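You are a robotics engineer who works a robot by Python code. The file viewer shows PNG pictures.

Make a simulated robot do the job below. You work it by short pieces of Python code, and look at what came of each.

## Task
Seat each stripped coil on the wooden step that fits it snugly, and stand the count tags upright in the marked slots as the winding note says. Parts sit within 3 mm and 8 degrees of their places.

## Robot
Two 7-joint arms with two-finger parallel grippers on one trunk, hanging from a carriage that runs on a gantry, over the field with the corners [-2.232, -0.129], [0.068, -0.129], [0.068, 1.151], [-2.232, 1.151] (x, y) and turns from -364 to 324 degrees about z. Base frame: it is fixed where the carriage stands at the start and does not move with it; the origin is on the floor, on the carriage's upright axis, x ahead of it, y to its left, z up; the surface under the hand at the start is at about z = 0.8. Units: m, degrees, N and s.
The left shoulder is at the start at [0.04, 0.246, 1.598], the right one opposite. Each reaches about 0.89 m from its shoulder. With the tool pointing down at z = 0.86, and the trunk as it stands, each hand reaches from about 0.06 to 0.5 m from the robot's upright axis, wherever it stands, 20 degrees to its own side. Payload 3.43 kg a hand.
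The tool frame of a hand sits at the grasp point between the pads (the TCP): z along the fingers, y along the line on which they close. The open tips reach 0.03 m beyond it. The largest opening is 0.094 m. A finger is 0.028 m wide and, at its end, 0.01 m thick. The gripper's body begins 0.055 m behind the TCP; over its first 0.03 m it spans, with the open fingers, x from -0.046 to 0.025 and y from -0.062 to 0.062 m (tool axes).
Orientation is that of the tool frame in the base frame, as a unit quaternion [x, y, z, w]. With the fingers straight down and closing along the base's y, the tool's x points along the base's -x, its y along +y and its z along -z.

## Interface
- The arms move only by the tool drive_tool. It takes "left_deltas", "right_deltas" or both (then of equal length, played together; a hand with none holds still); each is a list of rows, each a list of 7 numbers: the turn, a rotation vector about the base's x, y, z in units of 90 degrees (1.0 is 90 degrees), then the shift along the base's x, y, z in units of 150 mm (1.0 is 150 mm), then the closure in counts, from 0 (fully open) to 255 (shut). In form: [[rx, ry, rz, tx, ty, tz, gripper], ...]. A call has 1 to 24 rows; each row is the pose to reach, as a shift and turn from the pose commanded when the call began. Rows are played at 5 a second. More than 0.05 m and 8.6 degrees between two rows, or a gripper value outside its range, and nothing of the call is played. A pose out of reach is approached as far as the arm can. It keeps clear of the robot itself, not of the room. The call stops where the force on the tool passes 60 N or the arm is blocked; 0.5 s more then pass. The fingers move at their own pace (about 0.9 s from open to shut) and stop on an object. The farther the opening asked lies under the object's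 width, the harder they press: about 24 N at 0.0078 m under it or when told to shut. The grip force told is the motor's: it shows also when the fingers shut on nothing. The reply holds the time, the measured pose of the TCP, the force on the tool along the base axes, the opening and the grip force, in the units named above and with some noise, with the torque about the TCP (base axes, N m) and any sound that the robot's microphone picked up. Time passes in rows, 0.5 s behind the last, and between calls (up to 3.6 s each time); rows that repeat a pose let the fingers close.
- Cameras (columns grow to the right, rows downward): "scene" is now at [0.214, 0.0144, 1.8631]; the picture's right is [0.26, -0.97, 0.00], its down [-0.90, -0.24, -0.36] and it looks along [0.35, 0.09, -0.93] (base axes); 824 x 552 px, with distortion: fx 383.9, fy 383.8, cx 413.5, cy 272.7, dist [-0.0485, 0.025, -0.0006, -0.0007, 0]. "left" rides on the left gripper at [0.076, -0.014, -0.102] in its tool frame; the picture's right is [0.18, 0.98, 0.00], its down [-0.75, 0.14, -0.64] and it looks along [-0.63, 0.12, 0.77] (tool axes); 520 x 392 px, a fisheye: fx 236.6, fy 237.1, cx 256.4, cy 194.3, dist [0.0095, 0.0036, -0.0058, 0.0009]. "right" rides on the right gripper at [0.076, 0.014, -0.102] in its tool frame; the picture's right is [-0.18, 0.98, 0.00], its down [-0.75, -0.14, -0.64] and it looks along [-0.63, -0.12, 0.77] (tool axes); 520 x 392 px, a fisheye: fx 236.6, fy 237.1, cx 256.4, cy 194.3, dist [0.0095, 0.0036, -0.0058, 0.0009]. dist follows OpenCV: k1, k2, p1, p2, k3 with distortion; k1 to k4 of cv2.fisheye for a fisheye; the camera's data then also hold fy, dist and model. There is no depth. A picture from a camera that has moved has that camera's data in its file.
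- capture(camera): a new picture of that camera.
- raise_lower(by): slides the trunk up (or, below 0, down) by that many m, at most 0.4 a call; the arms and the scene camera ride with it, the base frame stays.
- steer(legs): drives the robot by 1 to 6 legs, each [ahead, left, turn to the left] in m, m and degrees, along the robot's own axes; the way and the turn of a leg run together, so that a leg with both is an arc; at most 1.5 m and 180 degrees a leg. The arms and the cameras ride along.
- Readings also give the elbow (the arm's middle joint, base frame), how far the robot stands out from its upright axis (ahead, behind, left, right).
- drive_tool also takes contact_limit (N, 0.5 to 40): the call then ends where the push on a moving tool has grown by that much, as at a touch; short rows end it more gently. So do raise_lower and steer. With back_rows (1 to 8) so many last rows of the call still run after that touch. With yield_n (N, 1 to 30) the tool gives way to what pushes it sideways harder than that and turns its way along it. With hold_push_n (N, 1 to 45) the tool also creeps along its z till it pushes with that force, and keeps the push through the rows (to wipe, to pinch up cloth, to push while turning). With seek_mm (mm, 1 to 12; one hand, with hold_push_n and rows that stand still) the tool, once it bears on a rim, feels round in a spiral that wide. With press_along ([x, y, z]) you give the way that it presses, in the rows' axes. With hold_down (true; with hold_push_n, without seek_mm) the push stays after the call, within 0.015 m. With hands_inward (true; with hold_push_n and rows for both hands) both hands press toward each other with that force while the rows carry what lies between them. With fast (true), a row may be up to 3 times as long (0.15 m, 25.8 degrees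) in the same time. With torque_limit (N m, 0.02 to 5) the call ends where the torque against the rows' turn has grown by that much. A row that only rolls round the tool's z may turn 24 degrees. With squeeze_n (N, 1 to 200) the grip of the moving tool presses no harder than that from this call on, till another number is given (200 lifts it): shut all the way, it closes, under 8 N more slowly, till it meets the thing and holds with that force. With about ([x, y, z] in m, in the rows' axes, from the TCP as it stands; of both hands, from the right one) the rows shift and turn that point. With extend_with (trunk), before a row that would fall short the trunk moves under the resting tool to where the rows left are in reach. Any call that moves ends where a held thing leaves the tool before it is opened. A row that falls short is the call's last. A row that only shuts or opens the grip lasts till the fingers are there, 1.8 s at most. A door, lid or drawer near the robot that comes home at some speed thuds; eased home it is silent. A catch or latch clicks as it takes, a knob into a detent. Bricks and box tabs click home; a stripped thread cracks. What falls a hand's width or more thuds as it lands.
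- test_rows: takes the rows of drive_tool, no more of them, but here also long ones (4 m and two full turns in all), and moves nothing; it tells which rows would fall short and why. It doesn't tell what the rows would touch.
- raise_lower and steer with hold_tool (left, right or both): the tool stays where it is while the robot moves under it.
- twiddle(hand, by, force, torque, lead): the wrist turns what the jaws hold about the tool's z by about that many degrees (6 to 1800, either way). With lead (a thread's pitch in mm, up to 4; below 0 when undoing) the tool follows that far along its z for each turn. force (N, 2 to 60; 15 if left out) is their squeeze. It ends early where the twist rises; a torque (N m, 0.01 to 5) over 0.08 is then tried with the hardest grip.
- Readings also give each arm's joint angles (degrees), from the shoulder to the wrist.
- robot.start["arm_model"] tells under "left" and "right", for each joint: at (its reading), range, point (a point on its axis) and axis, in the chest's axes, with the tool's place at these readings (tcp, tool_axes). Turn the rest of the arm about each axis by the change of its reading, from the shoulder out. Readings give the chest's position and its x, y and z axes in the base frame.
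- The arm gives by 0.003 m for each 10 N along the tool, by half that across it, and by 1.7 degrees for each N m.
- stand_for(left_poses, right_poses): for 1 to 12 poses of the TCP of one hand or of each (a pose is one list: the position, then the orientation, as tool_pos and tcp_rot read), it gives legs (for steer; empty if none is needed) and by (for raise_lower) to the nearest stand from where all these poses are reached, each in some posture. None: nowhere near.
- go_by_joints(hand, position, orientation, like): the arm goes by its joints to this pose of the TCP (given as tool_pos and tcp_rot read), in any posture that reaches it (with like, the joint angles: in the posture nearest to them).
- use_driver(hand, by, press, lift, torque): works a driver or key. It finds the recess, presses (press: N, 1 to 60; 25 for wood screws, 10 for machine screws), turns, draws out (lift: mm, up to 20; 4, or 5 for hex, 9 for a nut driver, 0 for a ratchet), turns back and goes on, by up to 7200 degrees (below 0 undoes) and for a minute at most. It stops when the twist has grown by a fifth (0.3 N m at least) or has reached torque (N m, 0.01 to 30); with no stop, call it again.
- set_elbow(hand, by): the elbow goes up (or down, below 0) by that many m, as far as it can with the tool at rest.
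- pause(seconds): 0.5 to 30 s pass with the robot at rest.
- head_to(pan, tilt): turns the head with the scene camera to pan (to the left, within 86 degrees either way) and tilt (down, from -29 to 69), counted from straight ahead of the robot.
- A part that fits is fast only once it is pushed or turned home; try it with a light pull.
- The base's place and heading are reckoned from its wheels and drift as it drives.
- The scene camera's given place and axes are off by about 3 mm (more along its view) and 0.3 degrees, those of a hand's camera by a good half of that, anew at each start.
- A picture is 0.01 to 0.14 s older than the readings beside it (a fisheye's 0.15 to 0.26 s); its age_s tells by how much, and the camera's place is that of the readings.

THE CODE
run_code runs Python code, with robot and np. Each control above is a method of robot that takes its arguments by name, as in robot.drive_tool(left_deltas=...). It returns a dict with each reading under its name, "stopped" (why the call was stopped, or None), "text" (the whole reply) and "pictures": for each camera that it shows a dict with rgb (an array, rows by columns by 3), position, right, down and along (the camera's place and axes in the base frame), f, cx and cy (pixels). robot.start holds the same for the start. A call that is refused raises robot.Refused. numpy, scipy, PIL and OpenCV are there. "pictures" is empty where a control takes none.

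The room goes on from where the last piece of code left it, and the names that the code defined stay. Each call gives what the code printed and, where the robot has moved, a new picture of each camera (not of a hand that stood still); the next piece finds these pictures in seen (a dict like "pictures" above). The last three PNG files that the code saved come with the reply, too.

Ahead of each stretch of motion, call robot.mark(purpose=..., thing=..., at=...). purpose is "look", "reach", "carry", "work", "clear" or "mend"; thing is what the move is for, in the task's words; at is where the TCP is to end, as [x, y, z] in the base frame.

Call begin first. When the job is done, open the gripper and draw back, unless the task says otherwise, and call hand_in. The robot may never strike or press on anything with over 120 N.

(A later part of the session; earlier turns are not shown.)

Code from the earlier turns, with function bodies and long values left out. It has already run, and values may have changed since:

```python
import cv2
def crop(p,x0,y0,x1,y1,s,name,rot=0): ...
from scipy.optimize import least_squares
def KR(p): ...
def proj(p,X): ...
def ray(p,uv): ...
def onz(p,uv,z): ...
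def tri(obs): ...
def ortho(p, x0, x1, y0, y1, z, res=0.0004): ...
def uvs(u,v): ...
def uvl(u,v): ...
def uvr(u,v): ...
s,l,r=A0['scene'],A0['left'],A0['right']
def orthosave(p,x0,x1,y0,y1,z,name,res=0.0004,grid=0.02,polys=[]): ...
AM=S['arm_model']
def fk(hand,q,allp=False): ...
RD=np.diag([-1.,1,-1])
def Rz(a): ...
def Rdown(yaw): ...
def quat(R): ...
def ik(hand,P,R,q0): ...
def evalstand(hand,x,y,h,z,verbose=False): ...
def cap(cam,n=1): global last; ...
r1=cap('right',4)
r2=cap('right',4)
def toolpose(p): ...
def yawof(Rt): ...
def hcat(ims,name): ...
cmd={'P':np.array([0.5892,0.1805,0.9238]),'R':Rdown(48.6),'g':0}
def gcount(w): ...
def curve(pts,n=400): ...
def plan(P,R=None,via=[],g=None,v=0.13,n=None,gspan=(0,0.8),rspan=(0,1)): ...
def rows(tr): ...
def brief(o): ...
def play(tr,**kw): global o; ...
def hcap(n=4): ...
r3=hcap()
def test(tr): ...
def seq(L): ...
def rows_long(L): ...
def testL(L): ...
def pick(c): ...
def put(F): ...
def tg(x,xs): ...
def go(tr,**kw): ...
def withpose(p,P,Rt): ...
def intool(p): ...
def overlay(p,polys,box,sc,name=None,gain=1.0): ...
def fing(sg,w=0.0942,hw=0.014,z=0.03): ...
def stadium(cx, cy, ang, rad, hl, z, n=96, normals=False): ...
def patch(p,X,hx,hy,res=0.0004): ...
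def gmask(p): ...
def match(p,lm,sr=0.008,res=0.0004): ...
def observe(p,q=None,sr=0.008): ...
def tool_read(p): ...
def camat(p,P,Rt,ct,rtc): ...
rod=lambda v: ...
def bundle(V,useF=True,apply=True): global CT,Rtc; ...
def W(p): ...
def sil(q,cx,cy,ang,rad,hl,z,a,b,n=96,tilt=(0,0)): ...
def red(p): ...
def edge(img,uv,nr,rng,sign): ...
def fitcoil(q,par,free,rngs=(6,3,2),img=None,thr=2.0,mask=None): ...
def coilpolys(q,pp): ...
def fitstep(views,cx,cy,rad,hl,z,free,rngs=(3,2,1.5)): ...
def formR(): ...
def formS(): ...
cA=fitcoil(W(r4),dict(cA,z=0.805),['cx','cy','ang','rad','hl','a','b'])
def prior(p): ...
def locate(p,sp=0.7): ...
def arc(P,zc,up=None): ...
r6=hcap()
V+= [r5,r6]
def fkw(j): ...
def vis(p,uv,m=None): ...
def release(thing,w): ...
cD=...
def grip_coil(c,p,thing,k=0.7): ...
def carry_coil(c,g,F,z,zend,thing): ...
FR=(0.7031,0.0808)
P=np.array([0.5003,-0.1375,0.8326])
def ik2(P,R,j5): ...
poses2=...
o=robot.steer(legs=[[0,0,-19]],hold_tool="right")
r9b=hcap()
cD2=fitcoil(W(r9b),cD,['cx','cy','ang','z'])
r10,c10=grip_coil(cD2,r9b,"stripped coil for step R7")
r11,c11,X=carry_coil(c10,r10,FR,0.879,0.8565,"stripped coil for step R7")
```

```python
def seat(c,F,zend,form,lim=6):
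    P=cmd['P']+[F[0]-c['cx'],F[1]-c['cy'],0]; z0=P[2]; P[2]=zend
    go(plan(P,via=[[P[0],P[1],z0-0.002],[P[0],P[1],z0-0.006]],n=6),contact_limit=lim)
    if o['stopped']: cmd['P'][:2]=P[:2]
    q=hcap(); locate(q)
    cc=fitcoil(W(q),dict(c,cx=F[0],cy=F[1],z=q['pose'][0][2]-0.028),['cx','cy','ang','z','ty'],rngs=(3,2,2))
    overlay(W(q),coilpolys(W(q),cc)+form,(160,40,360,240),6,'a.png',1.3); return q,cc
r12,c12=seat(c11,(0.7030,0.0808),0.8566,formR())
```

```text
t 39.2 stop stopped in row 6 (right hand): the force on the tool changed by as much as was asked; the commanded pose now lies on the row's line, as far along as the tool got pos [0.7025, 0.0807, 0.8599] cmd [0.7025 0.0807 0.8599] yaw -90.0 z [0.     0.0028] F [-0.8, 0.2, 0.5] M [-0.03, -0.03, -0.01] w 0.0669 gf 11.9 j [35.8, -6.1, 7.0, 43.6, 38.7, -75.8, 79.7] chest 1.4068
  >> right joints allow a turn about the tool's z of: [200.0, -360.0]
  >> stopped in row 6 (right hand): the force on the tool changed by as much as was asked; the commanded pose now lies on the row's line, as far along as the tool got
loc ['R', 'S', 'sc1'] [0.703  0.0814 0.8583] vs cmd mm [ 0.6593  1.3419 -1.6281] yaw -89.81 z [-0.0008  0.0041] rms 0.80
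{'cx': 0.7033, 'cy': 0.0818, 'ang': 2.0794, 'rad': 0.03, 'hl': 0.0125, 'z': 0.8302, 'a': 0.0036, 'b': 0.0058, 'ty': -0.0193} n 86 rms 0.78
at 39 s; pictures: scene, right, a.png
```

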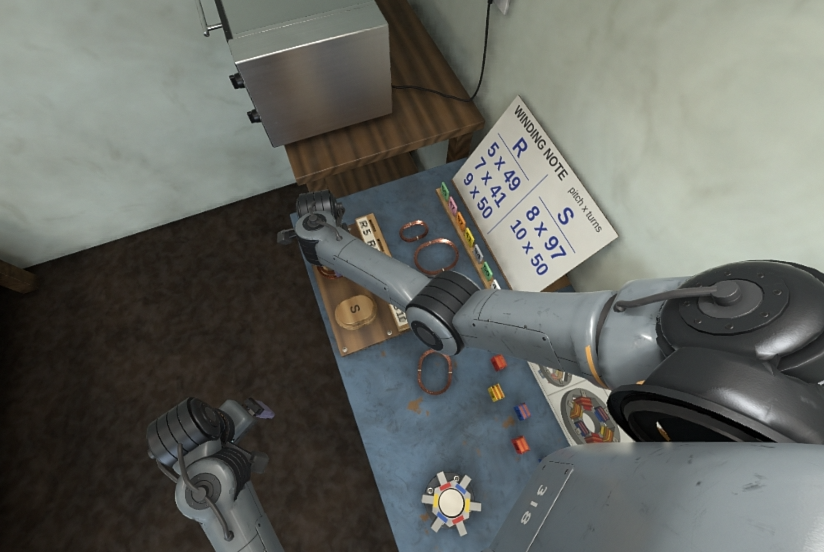

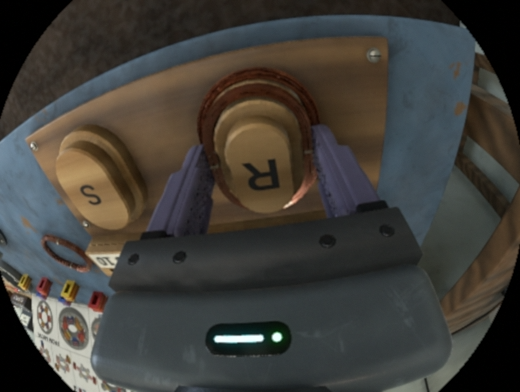

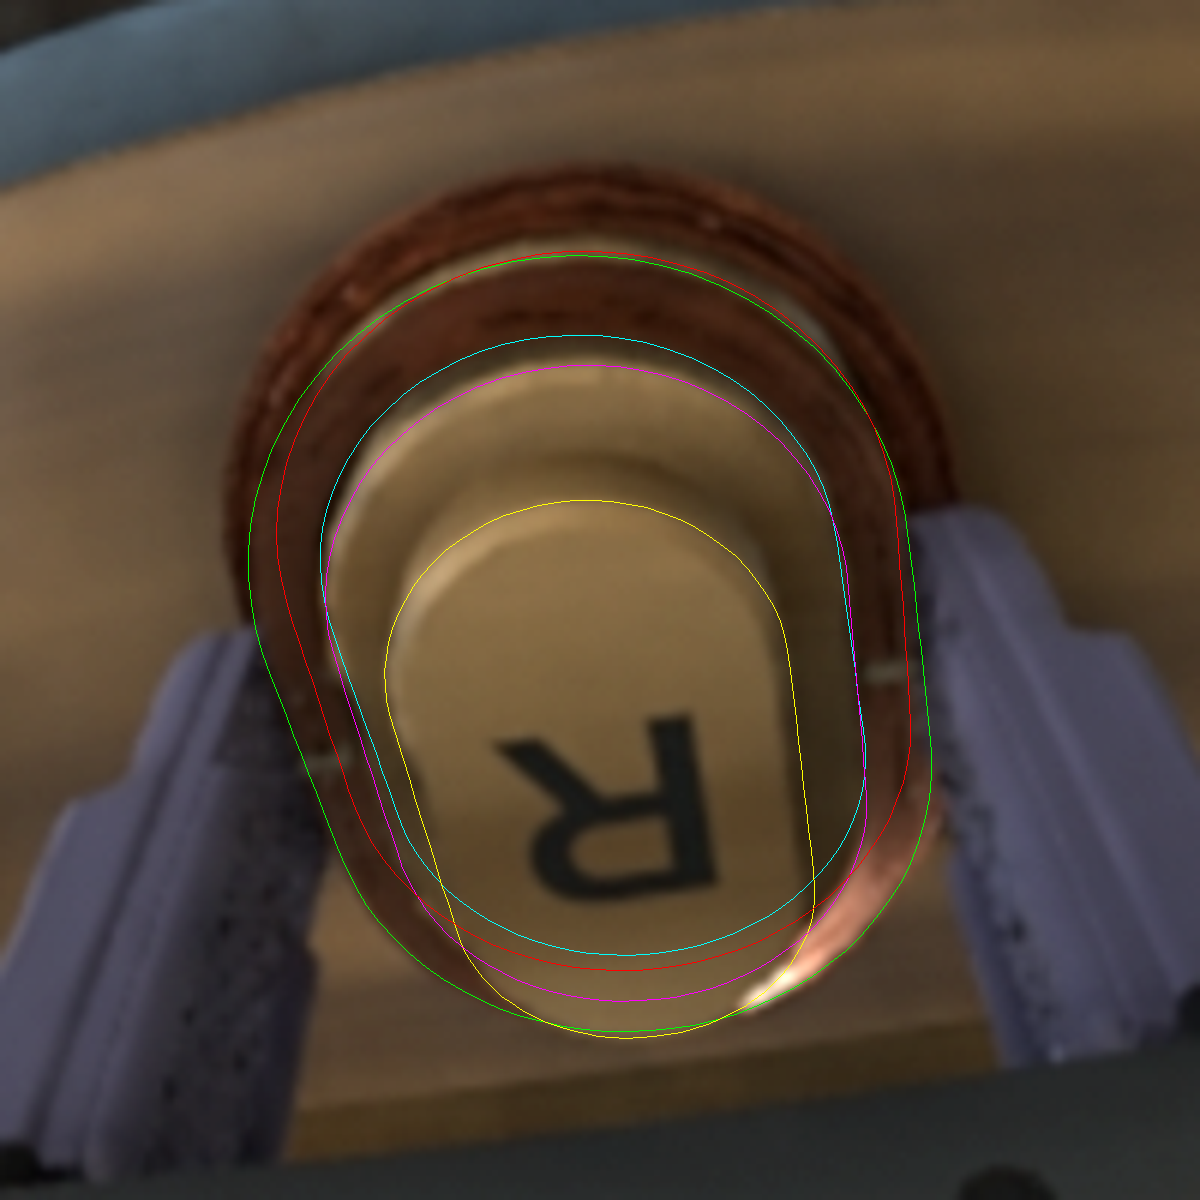

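```python
cmd['P'][2]=0.859
release("stripped coil for step R7",0.078)
def hover_coil(x,y,ang,rad,w,thing,z=0.868):
    P=[x,y,z]
    tr=plan(P,Rdown(ang-90),via=arc(P,0.903),v=0.13,g=gcount(w),gspan=(0.4,0.8))
    robot.mark(purpose="reach",thing=thing,at=[x,y,0.833])
    go(tr); q=hcap(); locate(q)
    c=fitcoil(W(q),dict(cA,cx=x,cy=y,ang=ang,rad=rad),['cx','cy','ang','rad'])
    overlay(W(q),coilpolys(W(q),c),(0,0,520,392),2.5,'a.png',1.3); return q,c
r13,cB=hover_coil(0.7218,-0.128,0.5,0.0223,0.070,"stripped coil for step R5")
```

```text
t 39.9 stop None pos [0.7024, 0.0807, 0.8598] cmd [0.7023 0.08   0.859 ] yaw -90.0 z [0.     0.0028] F [-0.6, 0.0, 0.1] M [-0.01, -0.01, -0.01] w 0.0783 gf 0.0 j [35.8, -6.2, 7.0, 43.6, 38.7, -75.8, 79.7] chest 1.4068
  >> right_mean force: [-0.37, 0.14, 0.19]
  >> right joints allow a turn about the tool's z of: [200.0, -360.0]
t 42.6 stop None pos [0.7211, -0.1284, 0.868] cmd [ 0.7218 -0.128   0.868 ] yaw -90.0 z [-0.0014 -0.0014] F [-0.6, -0.1, -0.4] M [0.03, 0.02, 0.0] w 0.0711 gf 0.1 j [23.7, 5.6, 19.0, 62.5, 40.6, -85.8, 59.5] chest 1.4068
  >> right joints allow a turn about the tool's z of: [220.0, -360.0]
loc [] [ 0.7222 -0.1282  0.8684] vs cmd mm [ 0.4479 -0.2238  0.4082] yaw -89.93 z [-0.0024 -0.0025] rms 0.00
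{'cx': 0.7223, 'cy': -0.1288, 'ang': 1.5666, 'rad': 0.022, 'hl': 0.0125, 'z': 0.805, 'a': 0.0036, 'b': 0.0058} n 192 rms 0.33
at 43 s; pictures: scene, right, a.png
```

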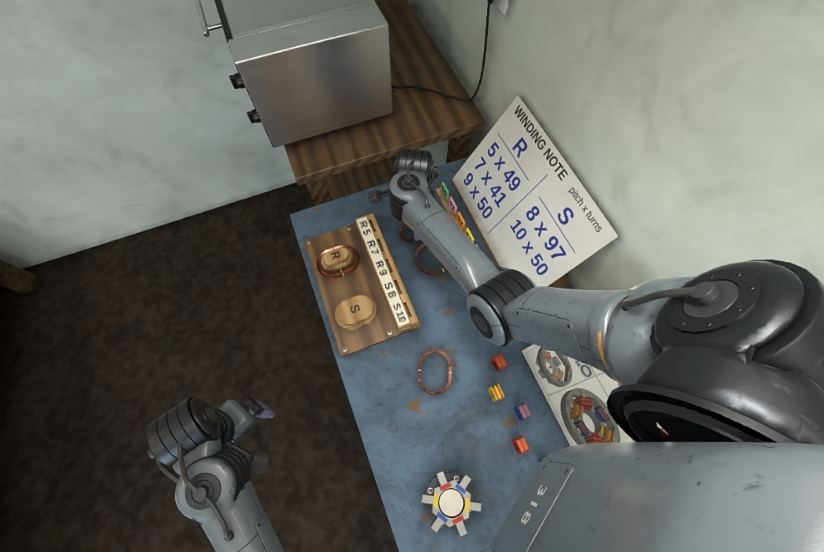

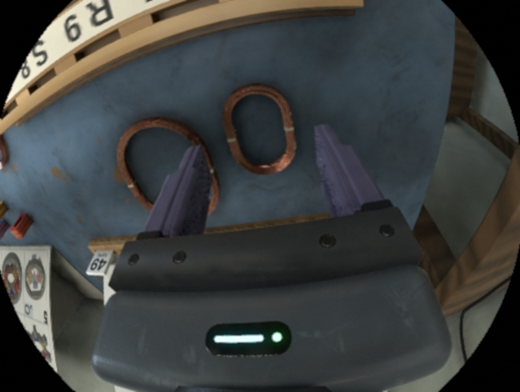

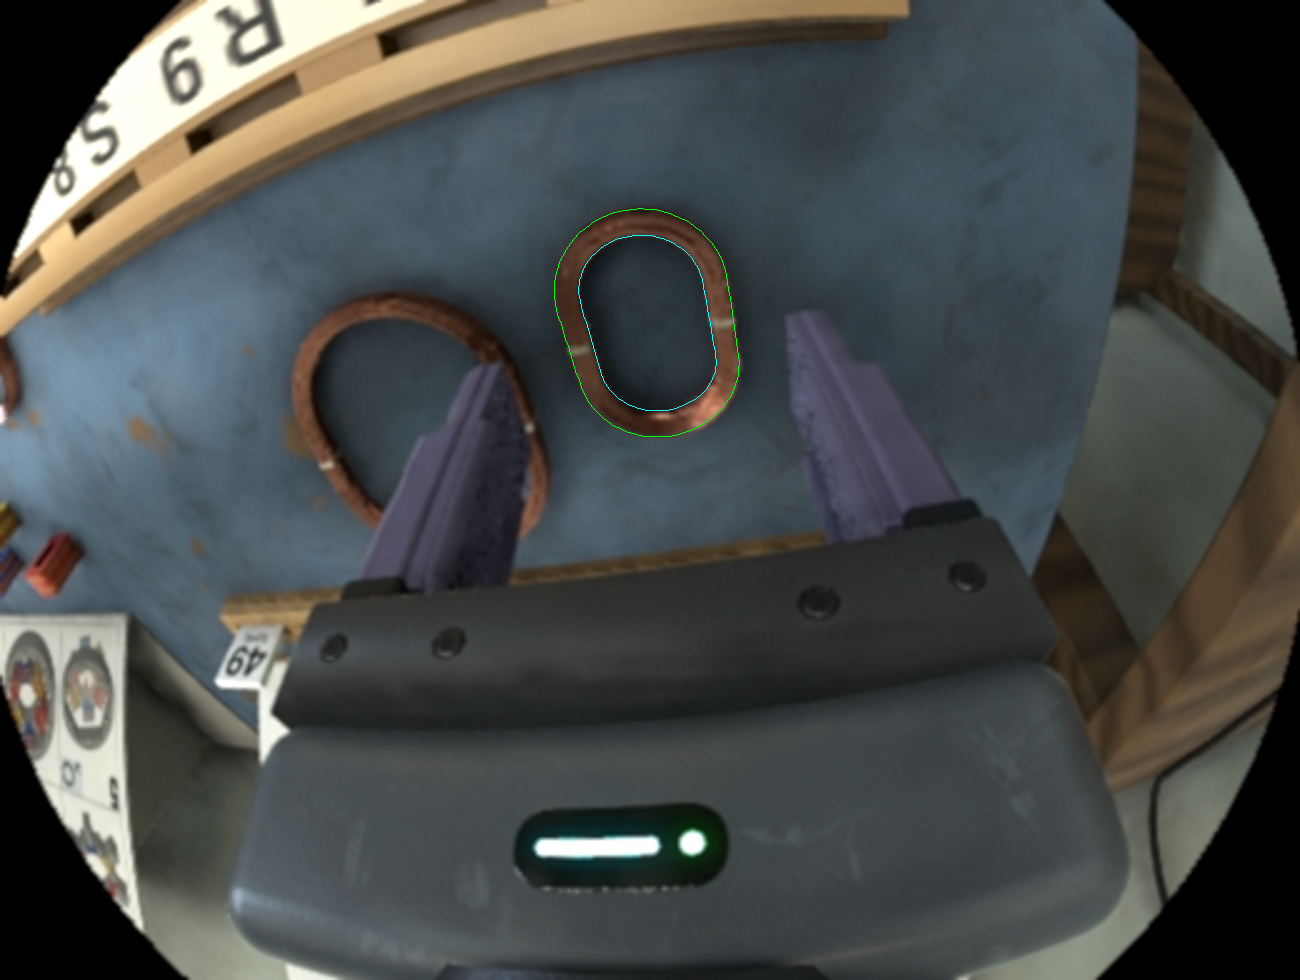

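```python
cC=fitcoil(W(r13),dict(cA,cx=0.633,cy=-0.1535,ang=-1,rad=0.0412),['cx','cy','ang','rad'])
def grip_coil(c,p,thing,k=0.7,w=None):
    e=(p['pose'][0]-p['cmdP'])[:2]*k
    P=np.array([c['cx']-e[0],c['cy']-e[1],0.8326])
    robot.mark(purpose="reach",thing=thing,at=[float(v) for v in P])
    tr=plan(P,Rdown(c['ang']-90),via=[P+[0,0,0.03]],n=6,g=None if w is None else gcount(w),gspan=(0,0.1)); tr.append((tr[-1][0],tr[-1][1],255))
    go(tr,squeeze_n=12); q=hcap(); locate(q)
    assert abs(o['right_width']-(2*c['rad']+0.0076))<0.003,o['right_width']
    return q,fitcoil(W(q),c,['cx','cy','ang','z'],rngs=(4,2,2))
r14,c14=grip_coil(cB,r13,"stripped coil for step R5",w=0.0595)
r15,c15,X=carry_coil(c14,r14,(0.7026,0.0808),0.893,0.871,"stripped coil for step R5")
overlay(W(r15),coilpolys(W(r15),c15)+formR(),(160,40,360,240),6,'a.png',1.3)
```

```text
{'cx': 0.6339, 'cy': -0.1534, 'ang': -0.8392, 'rad': 0.0409, 'hl': 0.0125, 'z': 0.805, 'a': 0.0036, 'b': 0.0058} n 104 rms 0.52
t 44.9 stop None pos [0.7226, -0.1283, 0.8319] cmd [ 0.722  -0.1286  0.8326] yaw -88.4 z [ 0.0043 -0.0042] F [0.1, 0.1, 0.5] M [-0.06, 0.01, -0.06] w 0.0508 gf 10.8 j [25.7, 4.1, 24.1, 55.1, 35.9, -77.9, 59.3] chest 1.4068
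  >> right joints allow a turn about the tool's z of: [220.0, -360.0]
loc [] [ 0.7225 -0.1284  0.8322] vs cmd mm [ 0.5446  0.2074 -0.4338] yaw -88.21 z [ 0.0026 -0.0043] rms 0.00
{'cx': 0.7226, 'cy': -0.1283, 'ang': 1.5062, 'rad': 0.022, 'hl': 0.0125, 'z': 0.805, 'a': 0.0036, 'b': 0.0058} n 165 rms 0.56
coil in tool [0.0002 0.     0.0272]
t 48.0 stop None pos [0.702, 0.0806, 0.8933] cmd [0.7026 0.0798 0.893 ] yaw -89.9 z [0.0028 0.0028] F [1.1, -0.3, -1.6] M [0.02, -0.01, -0.02] w 0.0508 gf 10.6 j [34.9, -5.3, 2.0, 50.2, 46.6, -82.4, 74.7] chest 1.4068
  >> right joints allow a turn about the tool's z of: [200.0, -360.0]
loc ['R', 'S', 'sc1'] [0.7032 0.0812 0.8932] vs cmd mm [0.5704 1.362  0.1693] yaw -89.81 z [0.0039 0.0027] rms 0.42
pred coil [0.7033 0.0814 0.866 ]
{'cx': 0.7032, 'cy': 0.0813, 'ang': -0.5458, 'rad': 0.022, 'hl': 0.0125, 'z': 0.8658, 'a': 0.0036, 'b': 0.0058} n 102 rms 0.68
at 48 s; pictures: scene, right, a.png
```

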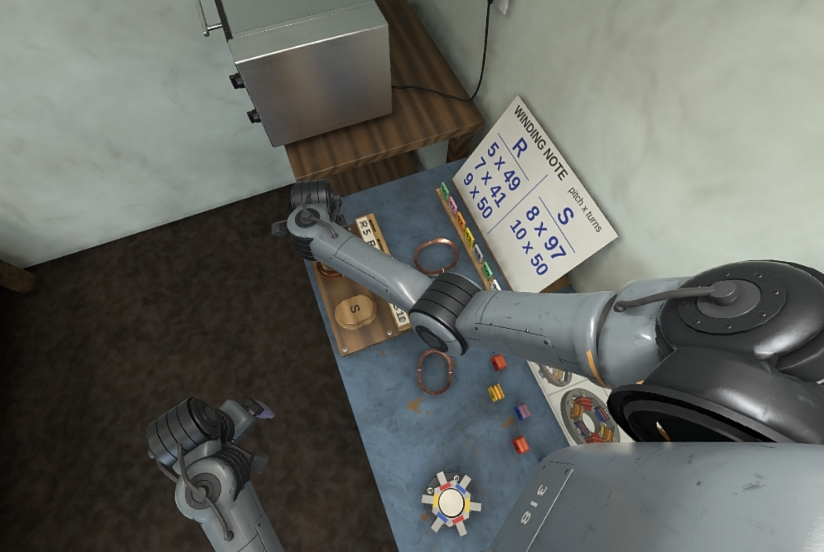

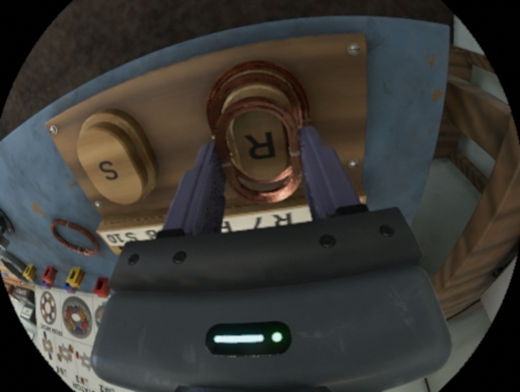

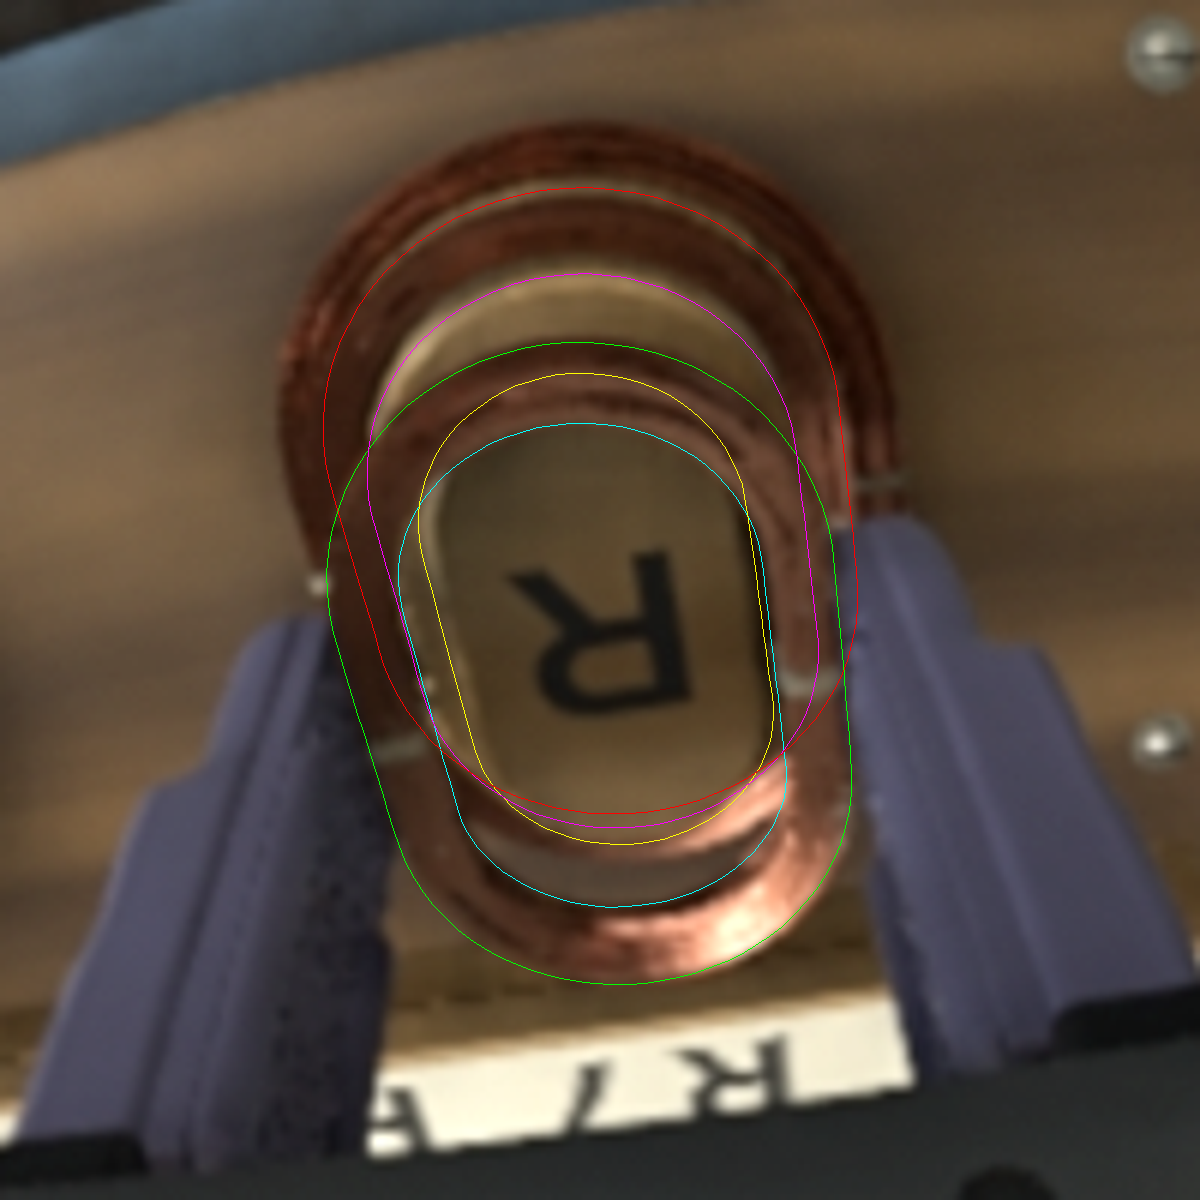

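```python
r16,c16=seat(c15,(0.7031,0.0808),0.8700,formR())
```

```text
t 49.6 stop None pos [0.7013, 0.0801, 0.8715] cmd [0.7025 0.0793 0.87  ] yaw -89.9 z [0.0028 0.0028] F [-0.6, 0.1, 4.5] M [-0.02, 0.04, -0.05] w 0.0508 gf 10.9 j [35.5, -6.3, 5.7, 46.2, 43.3, -77.8, 76.0] chest 1.4069
  >> right joints allow a turn about the tool's z of: [200.0, -360.0]
loc ['R', 'S', 'sc1'] [0.7029 0.0805 0.8713] vs cmd mm [0.4546 1.2233 1.3156] yaw -89.81 z [0.0024 0.0037] rms 0.46
{'cx': 0.7034, 'cy': 0.0813, 'ang': 1.6384, 'rad': 0.022, 'hl': 0.0125, 'z': 0.8446, 'a': 0.0036, 'b': 0.0058, 'ty': -0.0051} n 84 rms 0.72
at 50 s; pictures: scene, right, a.png
```

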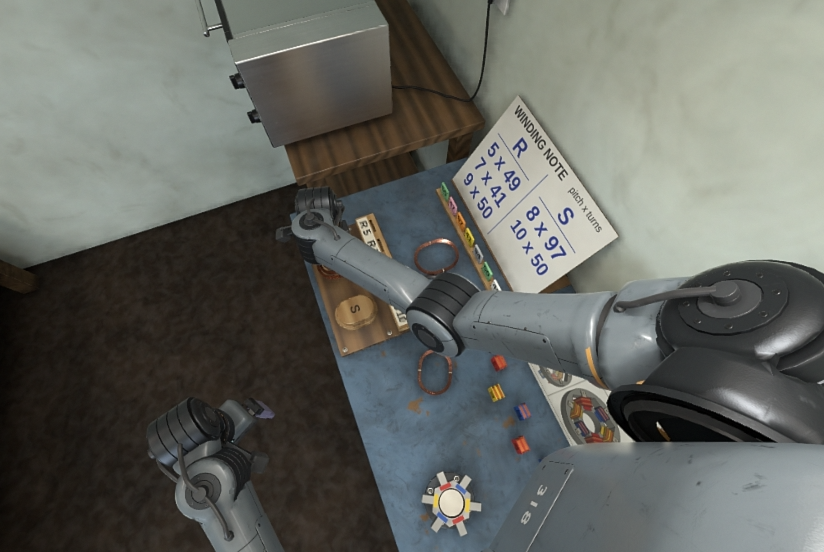

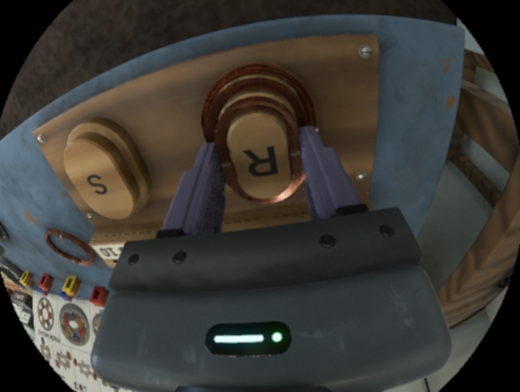

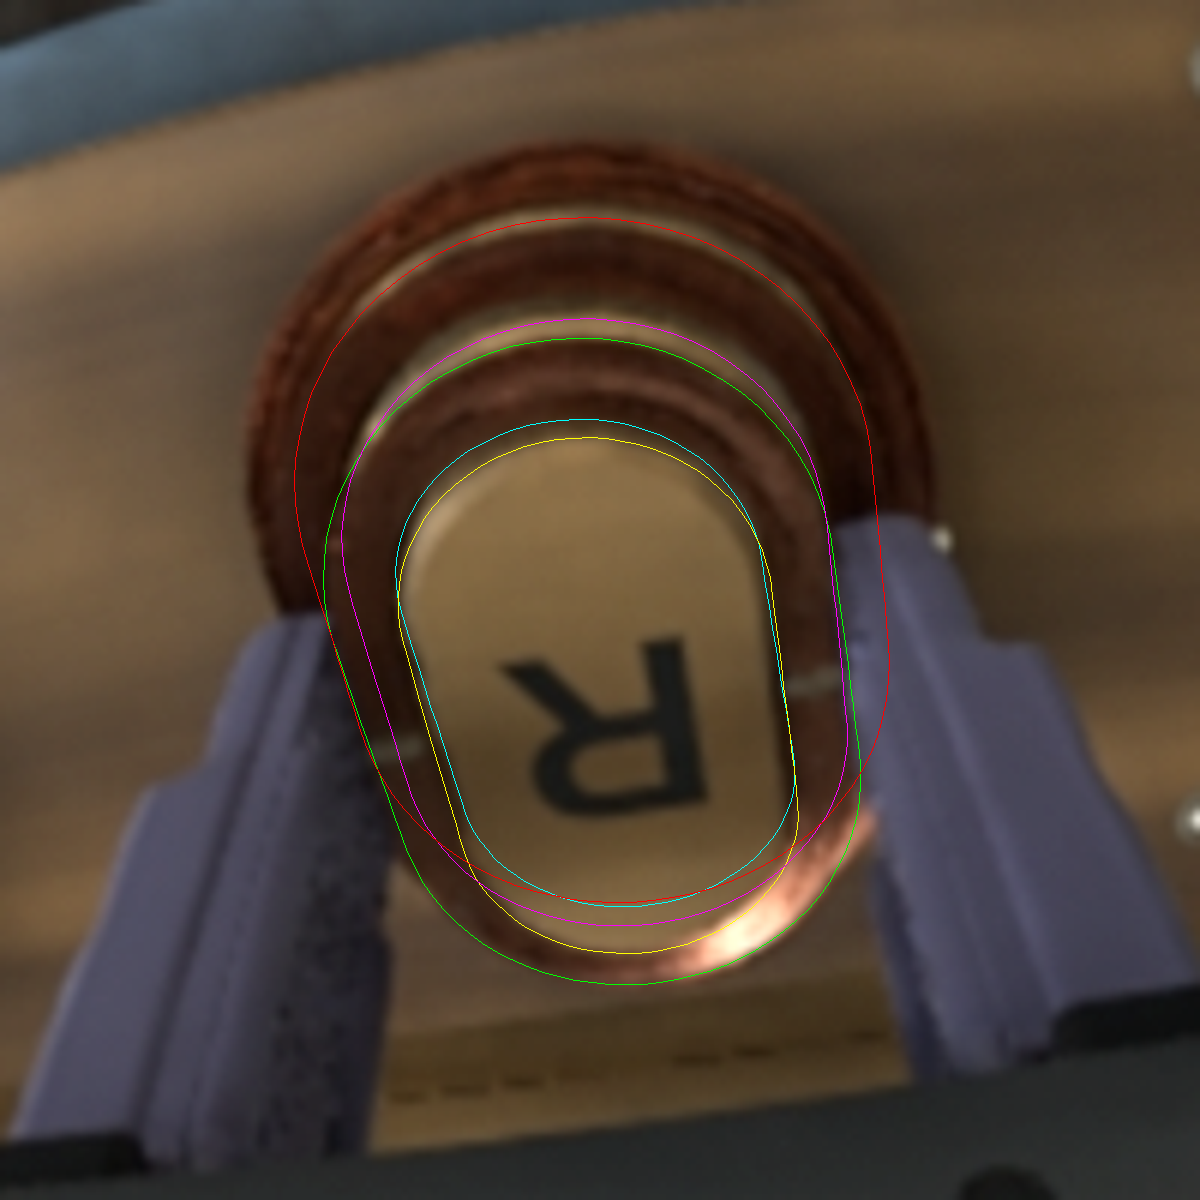

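```python
release("stripped coil for step R5",0.064)
r17,cC=hover_coil(0.6333,-0.1533,-1.0,0.041,0.0942,"stripped coil for step S10",z=0.858)
```

```text
t 50.8 stop None pos [0.7012, 0.0802, 0.8714] cmd [0.7025 0.0793 0.87  ] yaw -89.9 z [0.0028 0.0028] F [-0.2, -0.3, -0.2] M [0.02, 0.0, -0.01] w 0.0638 gf 0.1 j [35.5, -6.3, 5.7, 46.2, 43.3, -77.8, 76.0] chest 1.4068
  >> right_mean force: [0.02, 0.25, 0.11]
  >> right joints allow a turn about the tool's z of: [200.0, -360.0]
t 53.9 stop None pos [0.6325, -0.1531, 0.8567] cmd [ 0.6333 -0.1533  0.858 ] yaw -90.7 z [-0.0042  0.0043] F [-0.3, -0.5, -0.1] M [-0.03, 0.01, 0.0] w 0.094 gf 0.1 j [8.5, 2.5, 17.0, 81.2, 53.1, -90.2, 50.2] chest 1.4068
  >> right joints allow a turn about the tool's z of: [160.0, -350.0]
loc [] [ 0.6333 -0.1534  0.857 ] vs cmd mm [ 0.0066 -0.0802 -0.9645] yaw -90.81 z [-0.0011  0.0054] rms 0.00
{'cx': 0.6324, 'cy': -0.1534, 'ang': -0.1358, 'rad': 0.0408, 'hl': 0.0125, 'z': 0.805, 'a': 0.0036, 'b': 0.0058} n 191 rms 0.50
at 54 s; pictures: scene, right, a.png
```

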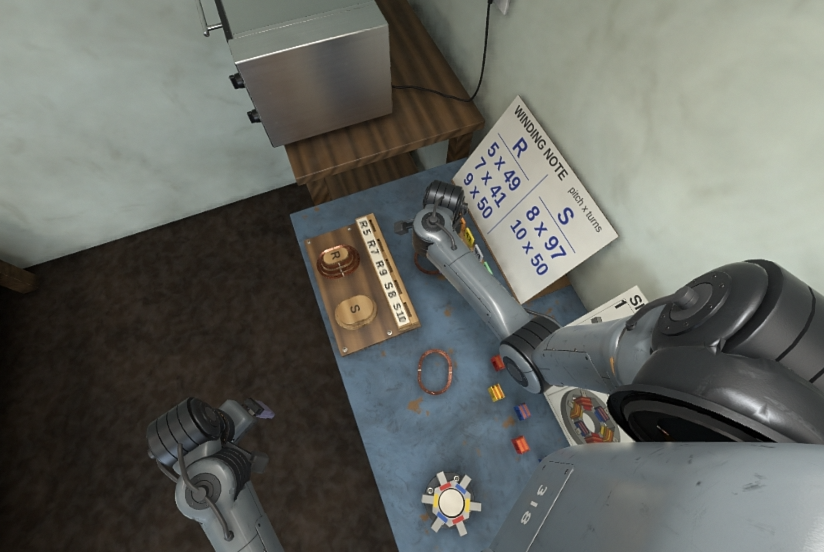

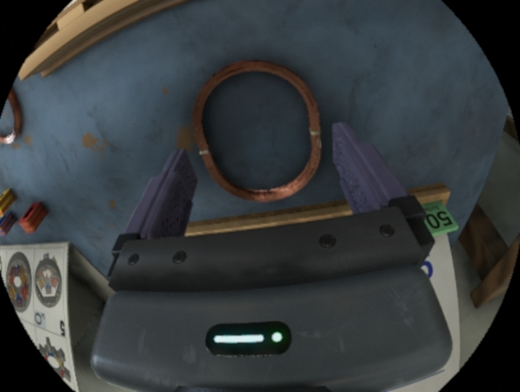

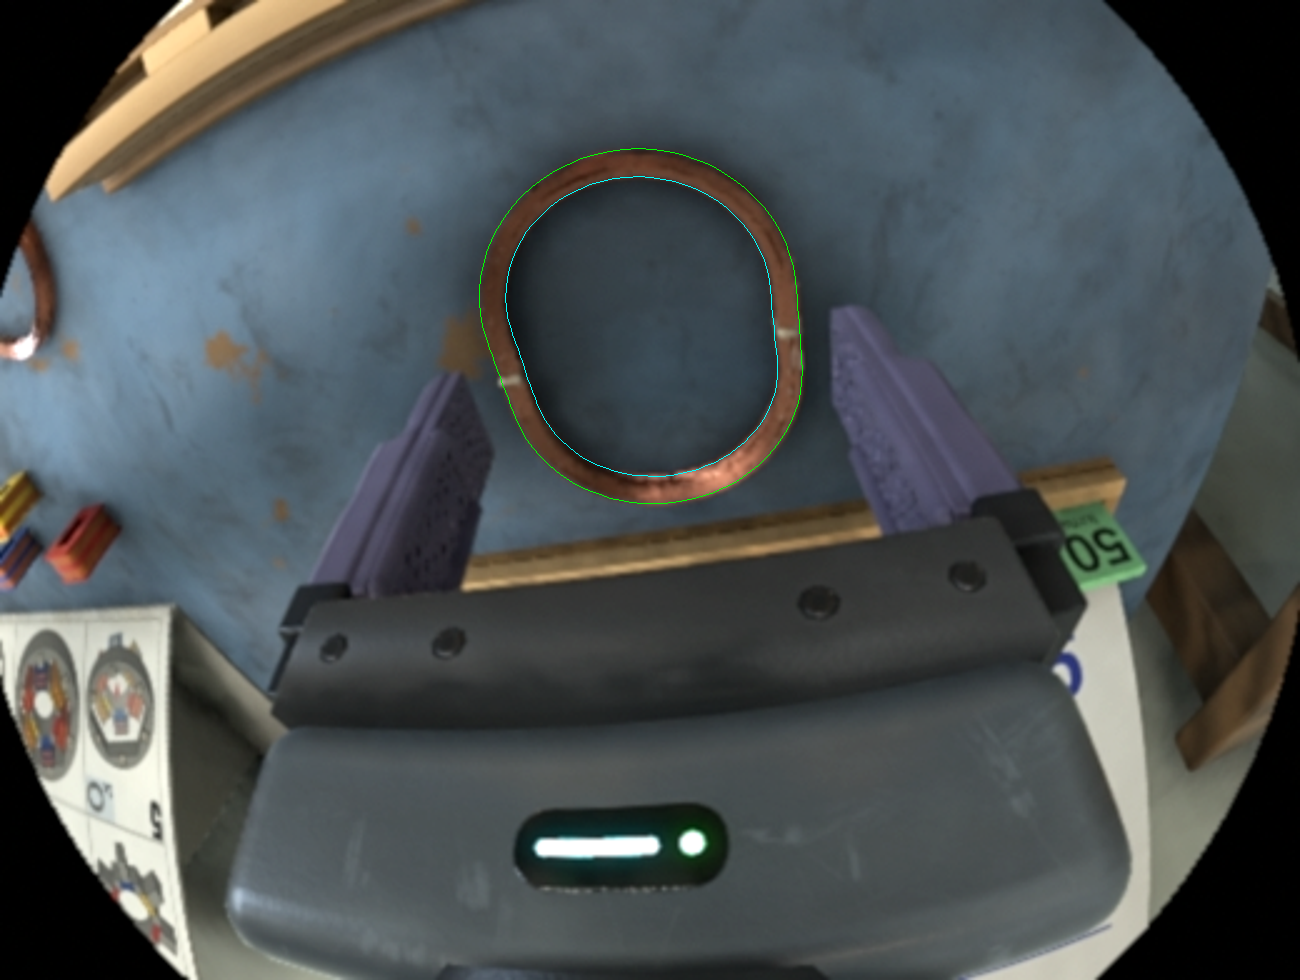

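```python
r18,c18=grip_coil(dict(cC,ang=-0.6),r17,"stripped coil for step S10")
r19,c19,X=carry_coil(c18,r18,(0.5628,0.0808),0.866,0.843,"stripped coil for step S10")
V+=[r11,r15,r19]; bundle(V)
Ws=[W(p) for p in [r,r1,r2,r3,r6,r11,r15,r19]]
tS=fitstep(Ws,0.563,0.0808,0.0295,0.0124,0.8365,['cx','cy','ang','rad','hl','z'],rngs=(2,1.5))
tS1=fitstep([W(r19)],tS['cx'],tS['cy'],tS['rad'],tS['hl'],0.8360,['cx','cy','rad'],rngs=(2,1.5))
c19=fitcoil(W(r19),c19,['cx','cy','ang','z'],rngs=(2,2))
overlay(W(r19),coilpolys(W(r19),c19)+formS(),(160,40,360,240),6,'a.png',1.3)
```

```text
t 56.2 stop None pos [0.6318, -0.1523, 0.8316] cmd [ 0.6323 -0.1534  0.8326] yaw -90.7 z [-0.0042  0.0043] F [-0.9, -0.6, 0.0] M [0.09, -0.02, 0.0] w 0.0891 gf 10.9 j [10.2, -0.8, 22.0, 77.1, 50.0, -84.4, 49.0] chest 1.4068
  >> right joints allow a turn about the tool's z of: [220.0, -360.0]
loc [] [ 0.6327 -0.1531  0.8324] vs cmd mm [ 0.3838  0.2531 -0.1786] yaw -90.61 z [-0.0014  0.0061] rms 0.00
{'cx': 0.6328, 'cy': -0.1541, 'ang': -0.0885, 'rad': 0.0408, 'hl': 0.0125, 'z': 0.8047, 'a': 0.0036, 'b': 0.0058} n 148 rms 0.52
coil in tool [-0.0011  0.0001  0.0277]
t 59.5 stop None pos [0.5623, 0.0824, 0.8633] cmd [0.5627 0.0811 0.866 ] yaw -90.3 z [ 0.0014 -0.0014] F [-0.1, -0.1, -1.1] M [-0.02, -0.03, -0.01] w 0.0891 gf 10.5 j [12.6, -3.4, -16.3, 77.1, 58.0, -90.2, 78.7] chest 1.4068
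  >> right joints allow a turn about the tool's z of: [50.0, -360.0]
loc ['L0', 'L1', 'R', 'S', 'sc0'] [0.5644 0.083  0.8659] vs cmd mm [ 1.7271  1.9295 -0.1146] yaw -90.23 z [ 0.003  -0.0012] rms 0.94
pred coil [0.5646 0.0819 0.8382]
{'cx': 0.5643, 'cy': 0.0823, 'ang': 0.0456, 'rad': 0.0408, 'hl': 0.0125, 'z': 0.8395, 'a': 0.0036, 'b': 0.0058} n 120 rms 0.70
mount [-0.1208 -2.0389  0.3588 -0.0408 -0.0877  0.0868] sd [0.3867 0.246  0.4424 0.0635 0.0919 0.0826] rms 0.5317472609802677 F [ 1.1483  1.0236 -0.4006  1.4145 -1.0124 -0.22    0.514   0.915 ]
0 [ 0.4772 -0.2849  1.1133] [ 0.3146  0.0557 -0.4941] [-0.0145  0.0052 -0.0019]
1 [0.5891 0.1804 1.1138] [-0.4662 -0.1555  0.019 ] [-0.0092  0.0206 -0.077 ]
2 [0.5889 0.18   0.9242] [-0.2807 -0.4852  0.3819] [ 0.0029 -0.0196  0.0209]
3 [0.6161 0.1456 0.9248] [-0.4176 -1.1961 -0.2338] [-0.0153  0.0011 -0.0386]
4 [ 0.8157 -0.0967  0.8814] [-0.2776 -0.6735 -0.5585] [-0.0115 -0.0097  0.3607]
5 [ 0.8215 -0.099   0.8323] [ 0.4082 -0.2066 -0.4732] [-0.0093 -0.0108 -0.0333]
6 [0.702  0.0824 0.8654] [-0.922   1.0654 -0.568 ] [ 0.0018 -0.0175 -0.1851]
7 [0.7036 0.0802 0.8786] [ 0.3935  0.1397 -0.4042] [-0.0021  0.0121 -0.003 ]
8 [0.7027 0.0808 0.8931] [0.1444 0.9729 0.1166] [ 0.0128 -0.0021  0.0201]
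9 [0.5641 0.0825 0.8657] [ 1.3924  1.4018 -0.3381] [-0.0125 -0.0149  0.0634]
L0 [ 0.7691 -0.0128  0.8354]
L4 [ 0.6544 -0.0127  0.8354]
L9 [ 0.5073 -0.013   0.8354]
R [0.7016 0.0811 0.8519]
S [0.5632 0.082  0.8376]
sc0 [0.785  0.0272 0.8119]
sc3 [0.4903 0.1342 0.8109]
{'cx': 0.5631, 'cy': 0.0805, 'ang': 0.8085, 'rad': 0.0289, 'hl': 0.0127, 'z': 0.837} n 638 rms 0.46
{'cx': 0.5633, 'cy': 0.0797, 'ang': 0.0, 'rad': 0.0289, 'hl': 0.0127, 'z': 0.836} n 95 rms 0.43
{'cx': 0.5639, 'cy': 0.0821, 'ang': -0.0823, 'rad': 0.0408, 'hl': 0.0125, 'z': 0.8395, 'a': 0.0036, 'b': 0.0058} n 119 rms 0.69
at 60 s; pictures: scene, right, a.png
```

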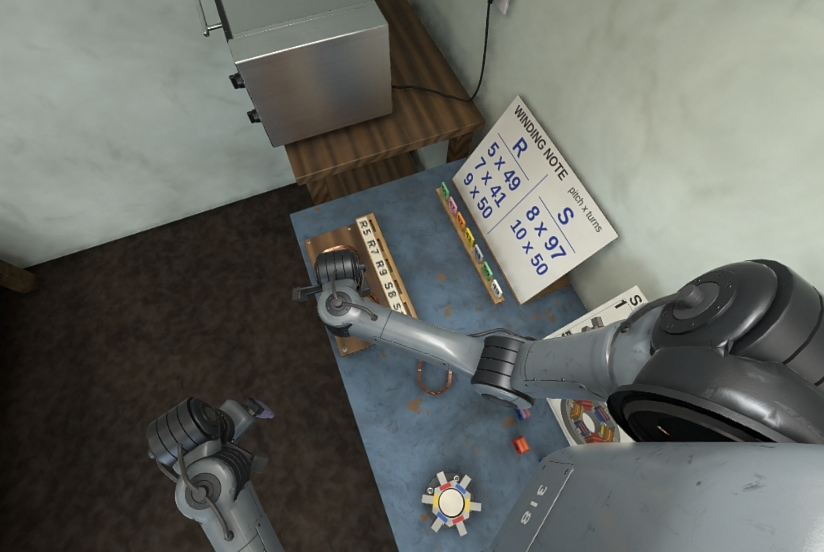

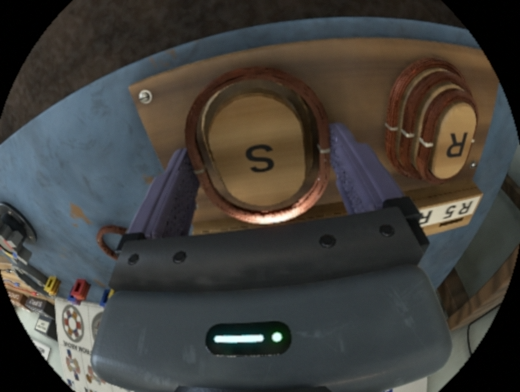

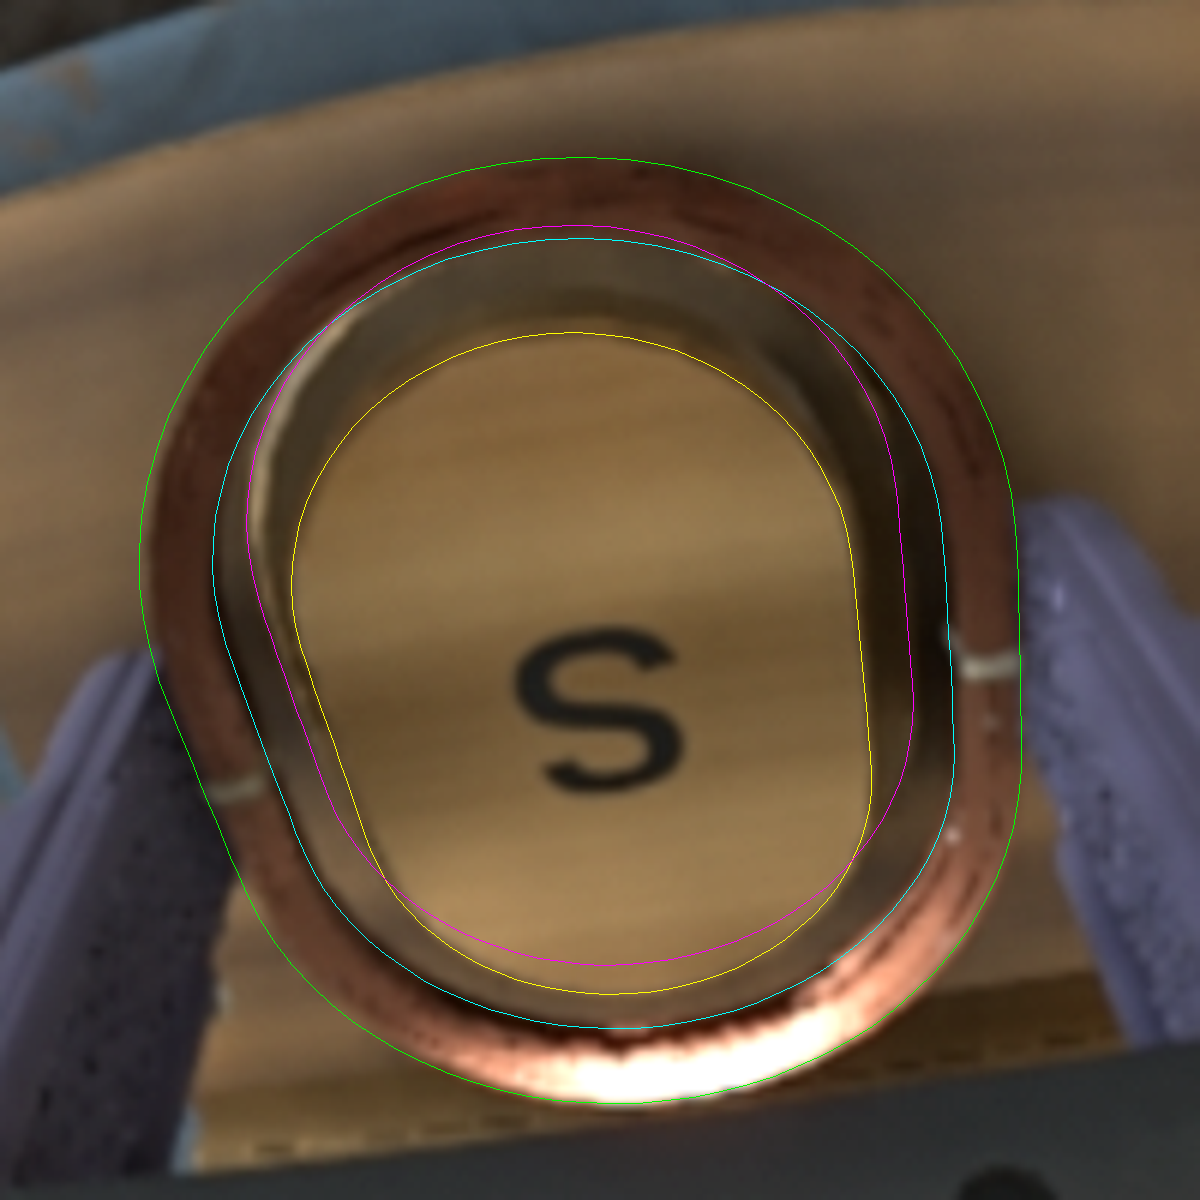

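```python
r20,c20=seat(dict(c19,cy=0.0816,cx=0.5641),(0.5631,0.0805),0.8426,formS())
```

```text
t 61.1 stop None pos [0.5619, 0.081, 0.8447] cmd [0.5617 0.08   0.8426] yaw -90.3 z [0.0014 0.0014] F [2.5, 2.7, 3.5] M [0.03, 0.1, -0.03] w 0.0891 gf 11.4 j [11.8, -6.8, -11.5, 74.3, 55.1, -84.9, 77.7] chest 1.4069
  >> right joints allow a turn about the tool's z of: [20.0, -360.0]
loc ['L0', 'L1', 'R', 'S'] [0.5625 0.0816 0.8438] vs cmd mm [0.7875 1.5752 1.2106] yaw -90.32 z [0.0052 0.0015] rms 0.62
{'cx': 0.5628, 'cy': 0.0811, 'ang': 0.8987, 'rad': 0.0408, 'hl': 0.0125, 'z': 0.8164, 'a': 0.0036, 'b': 0.0058, 'ty': -0.0154} n 73 rms 0.64
at 61 s; pictures: scene, right, a.png
```

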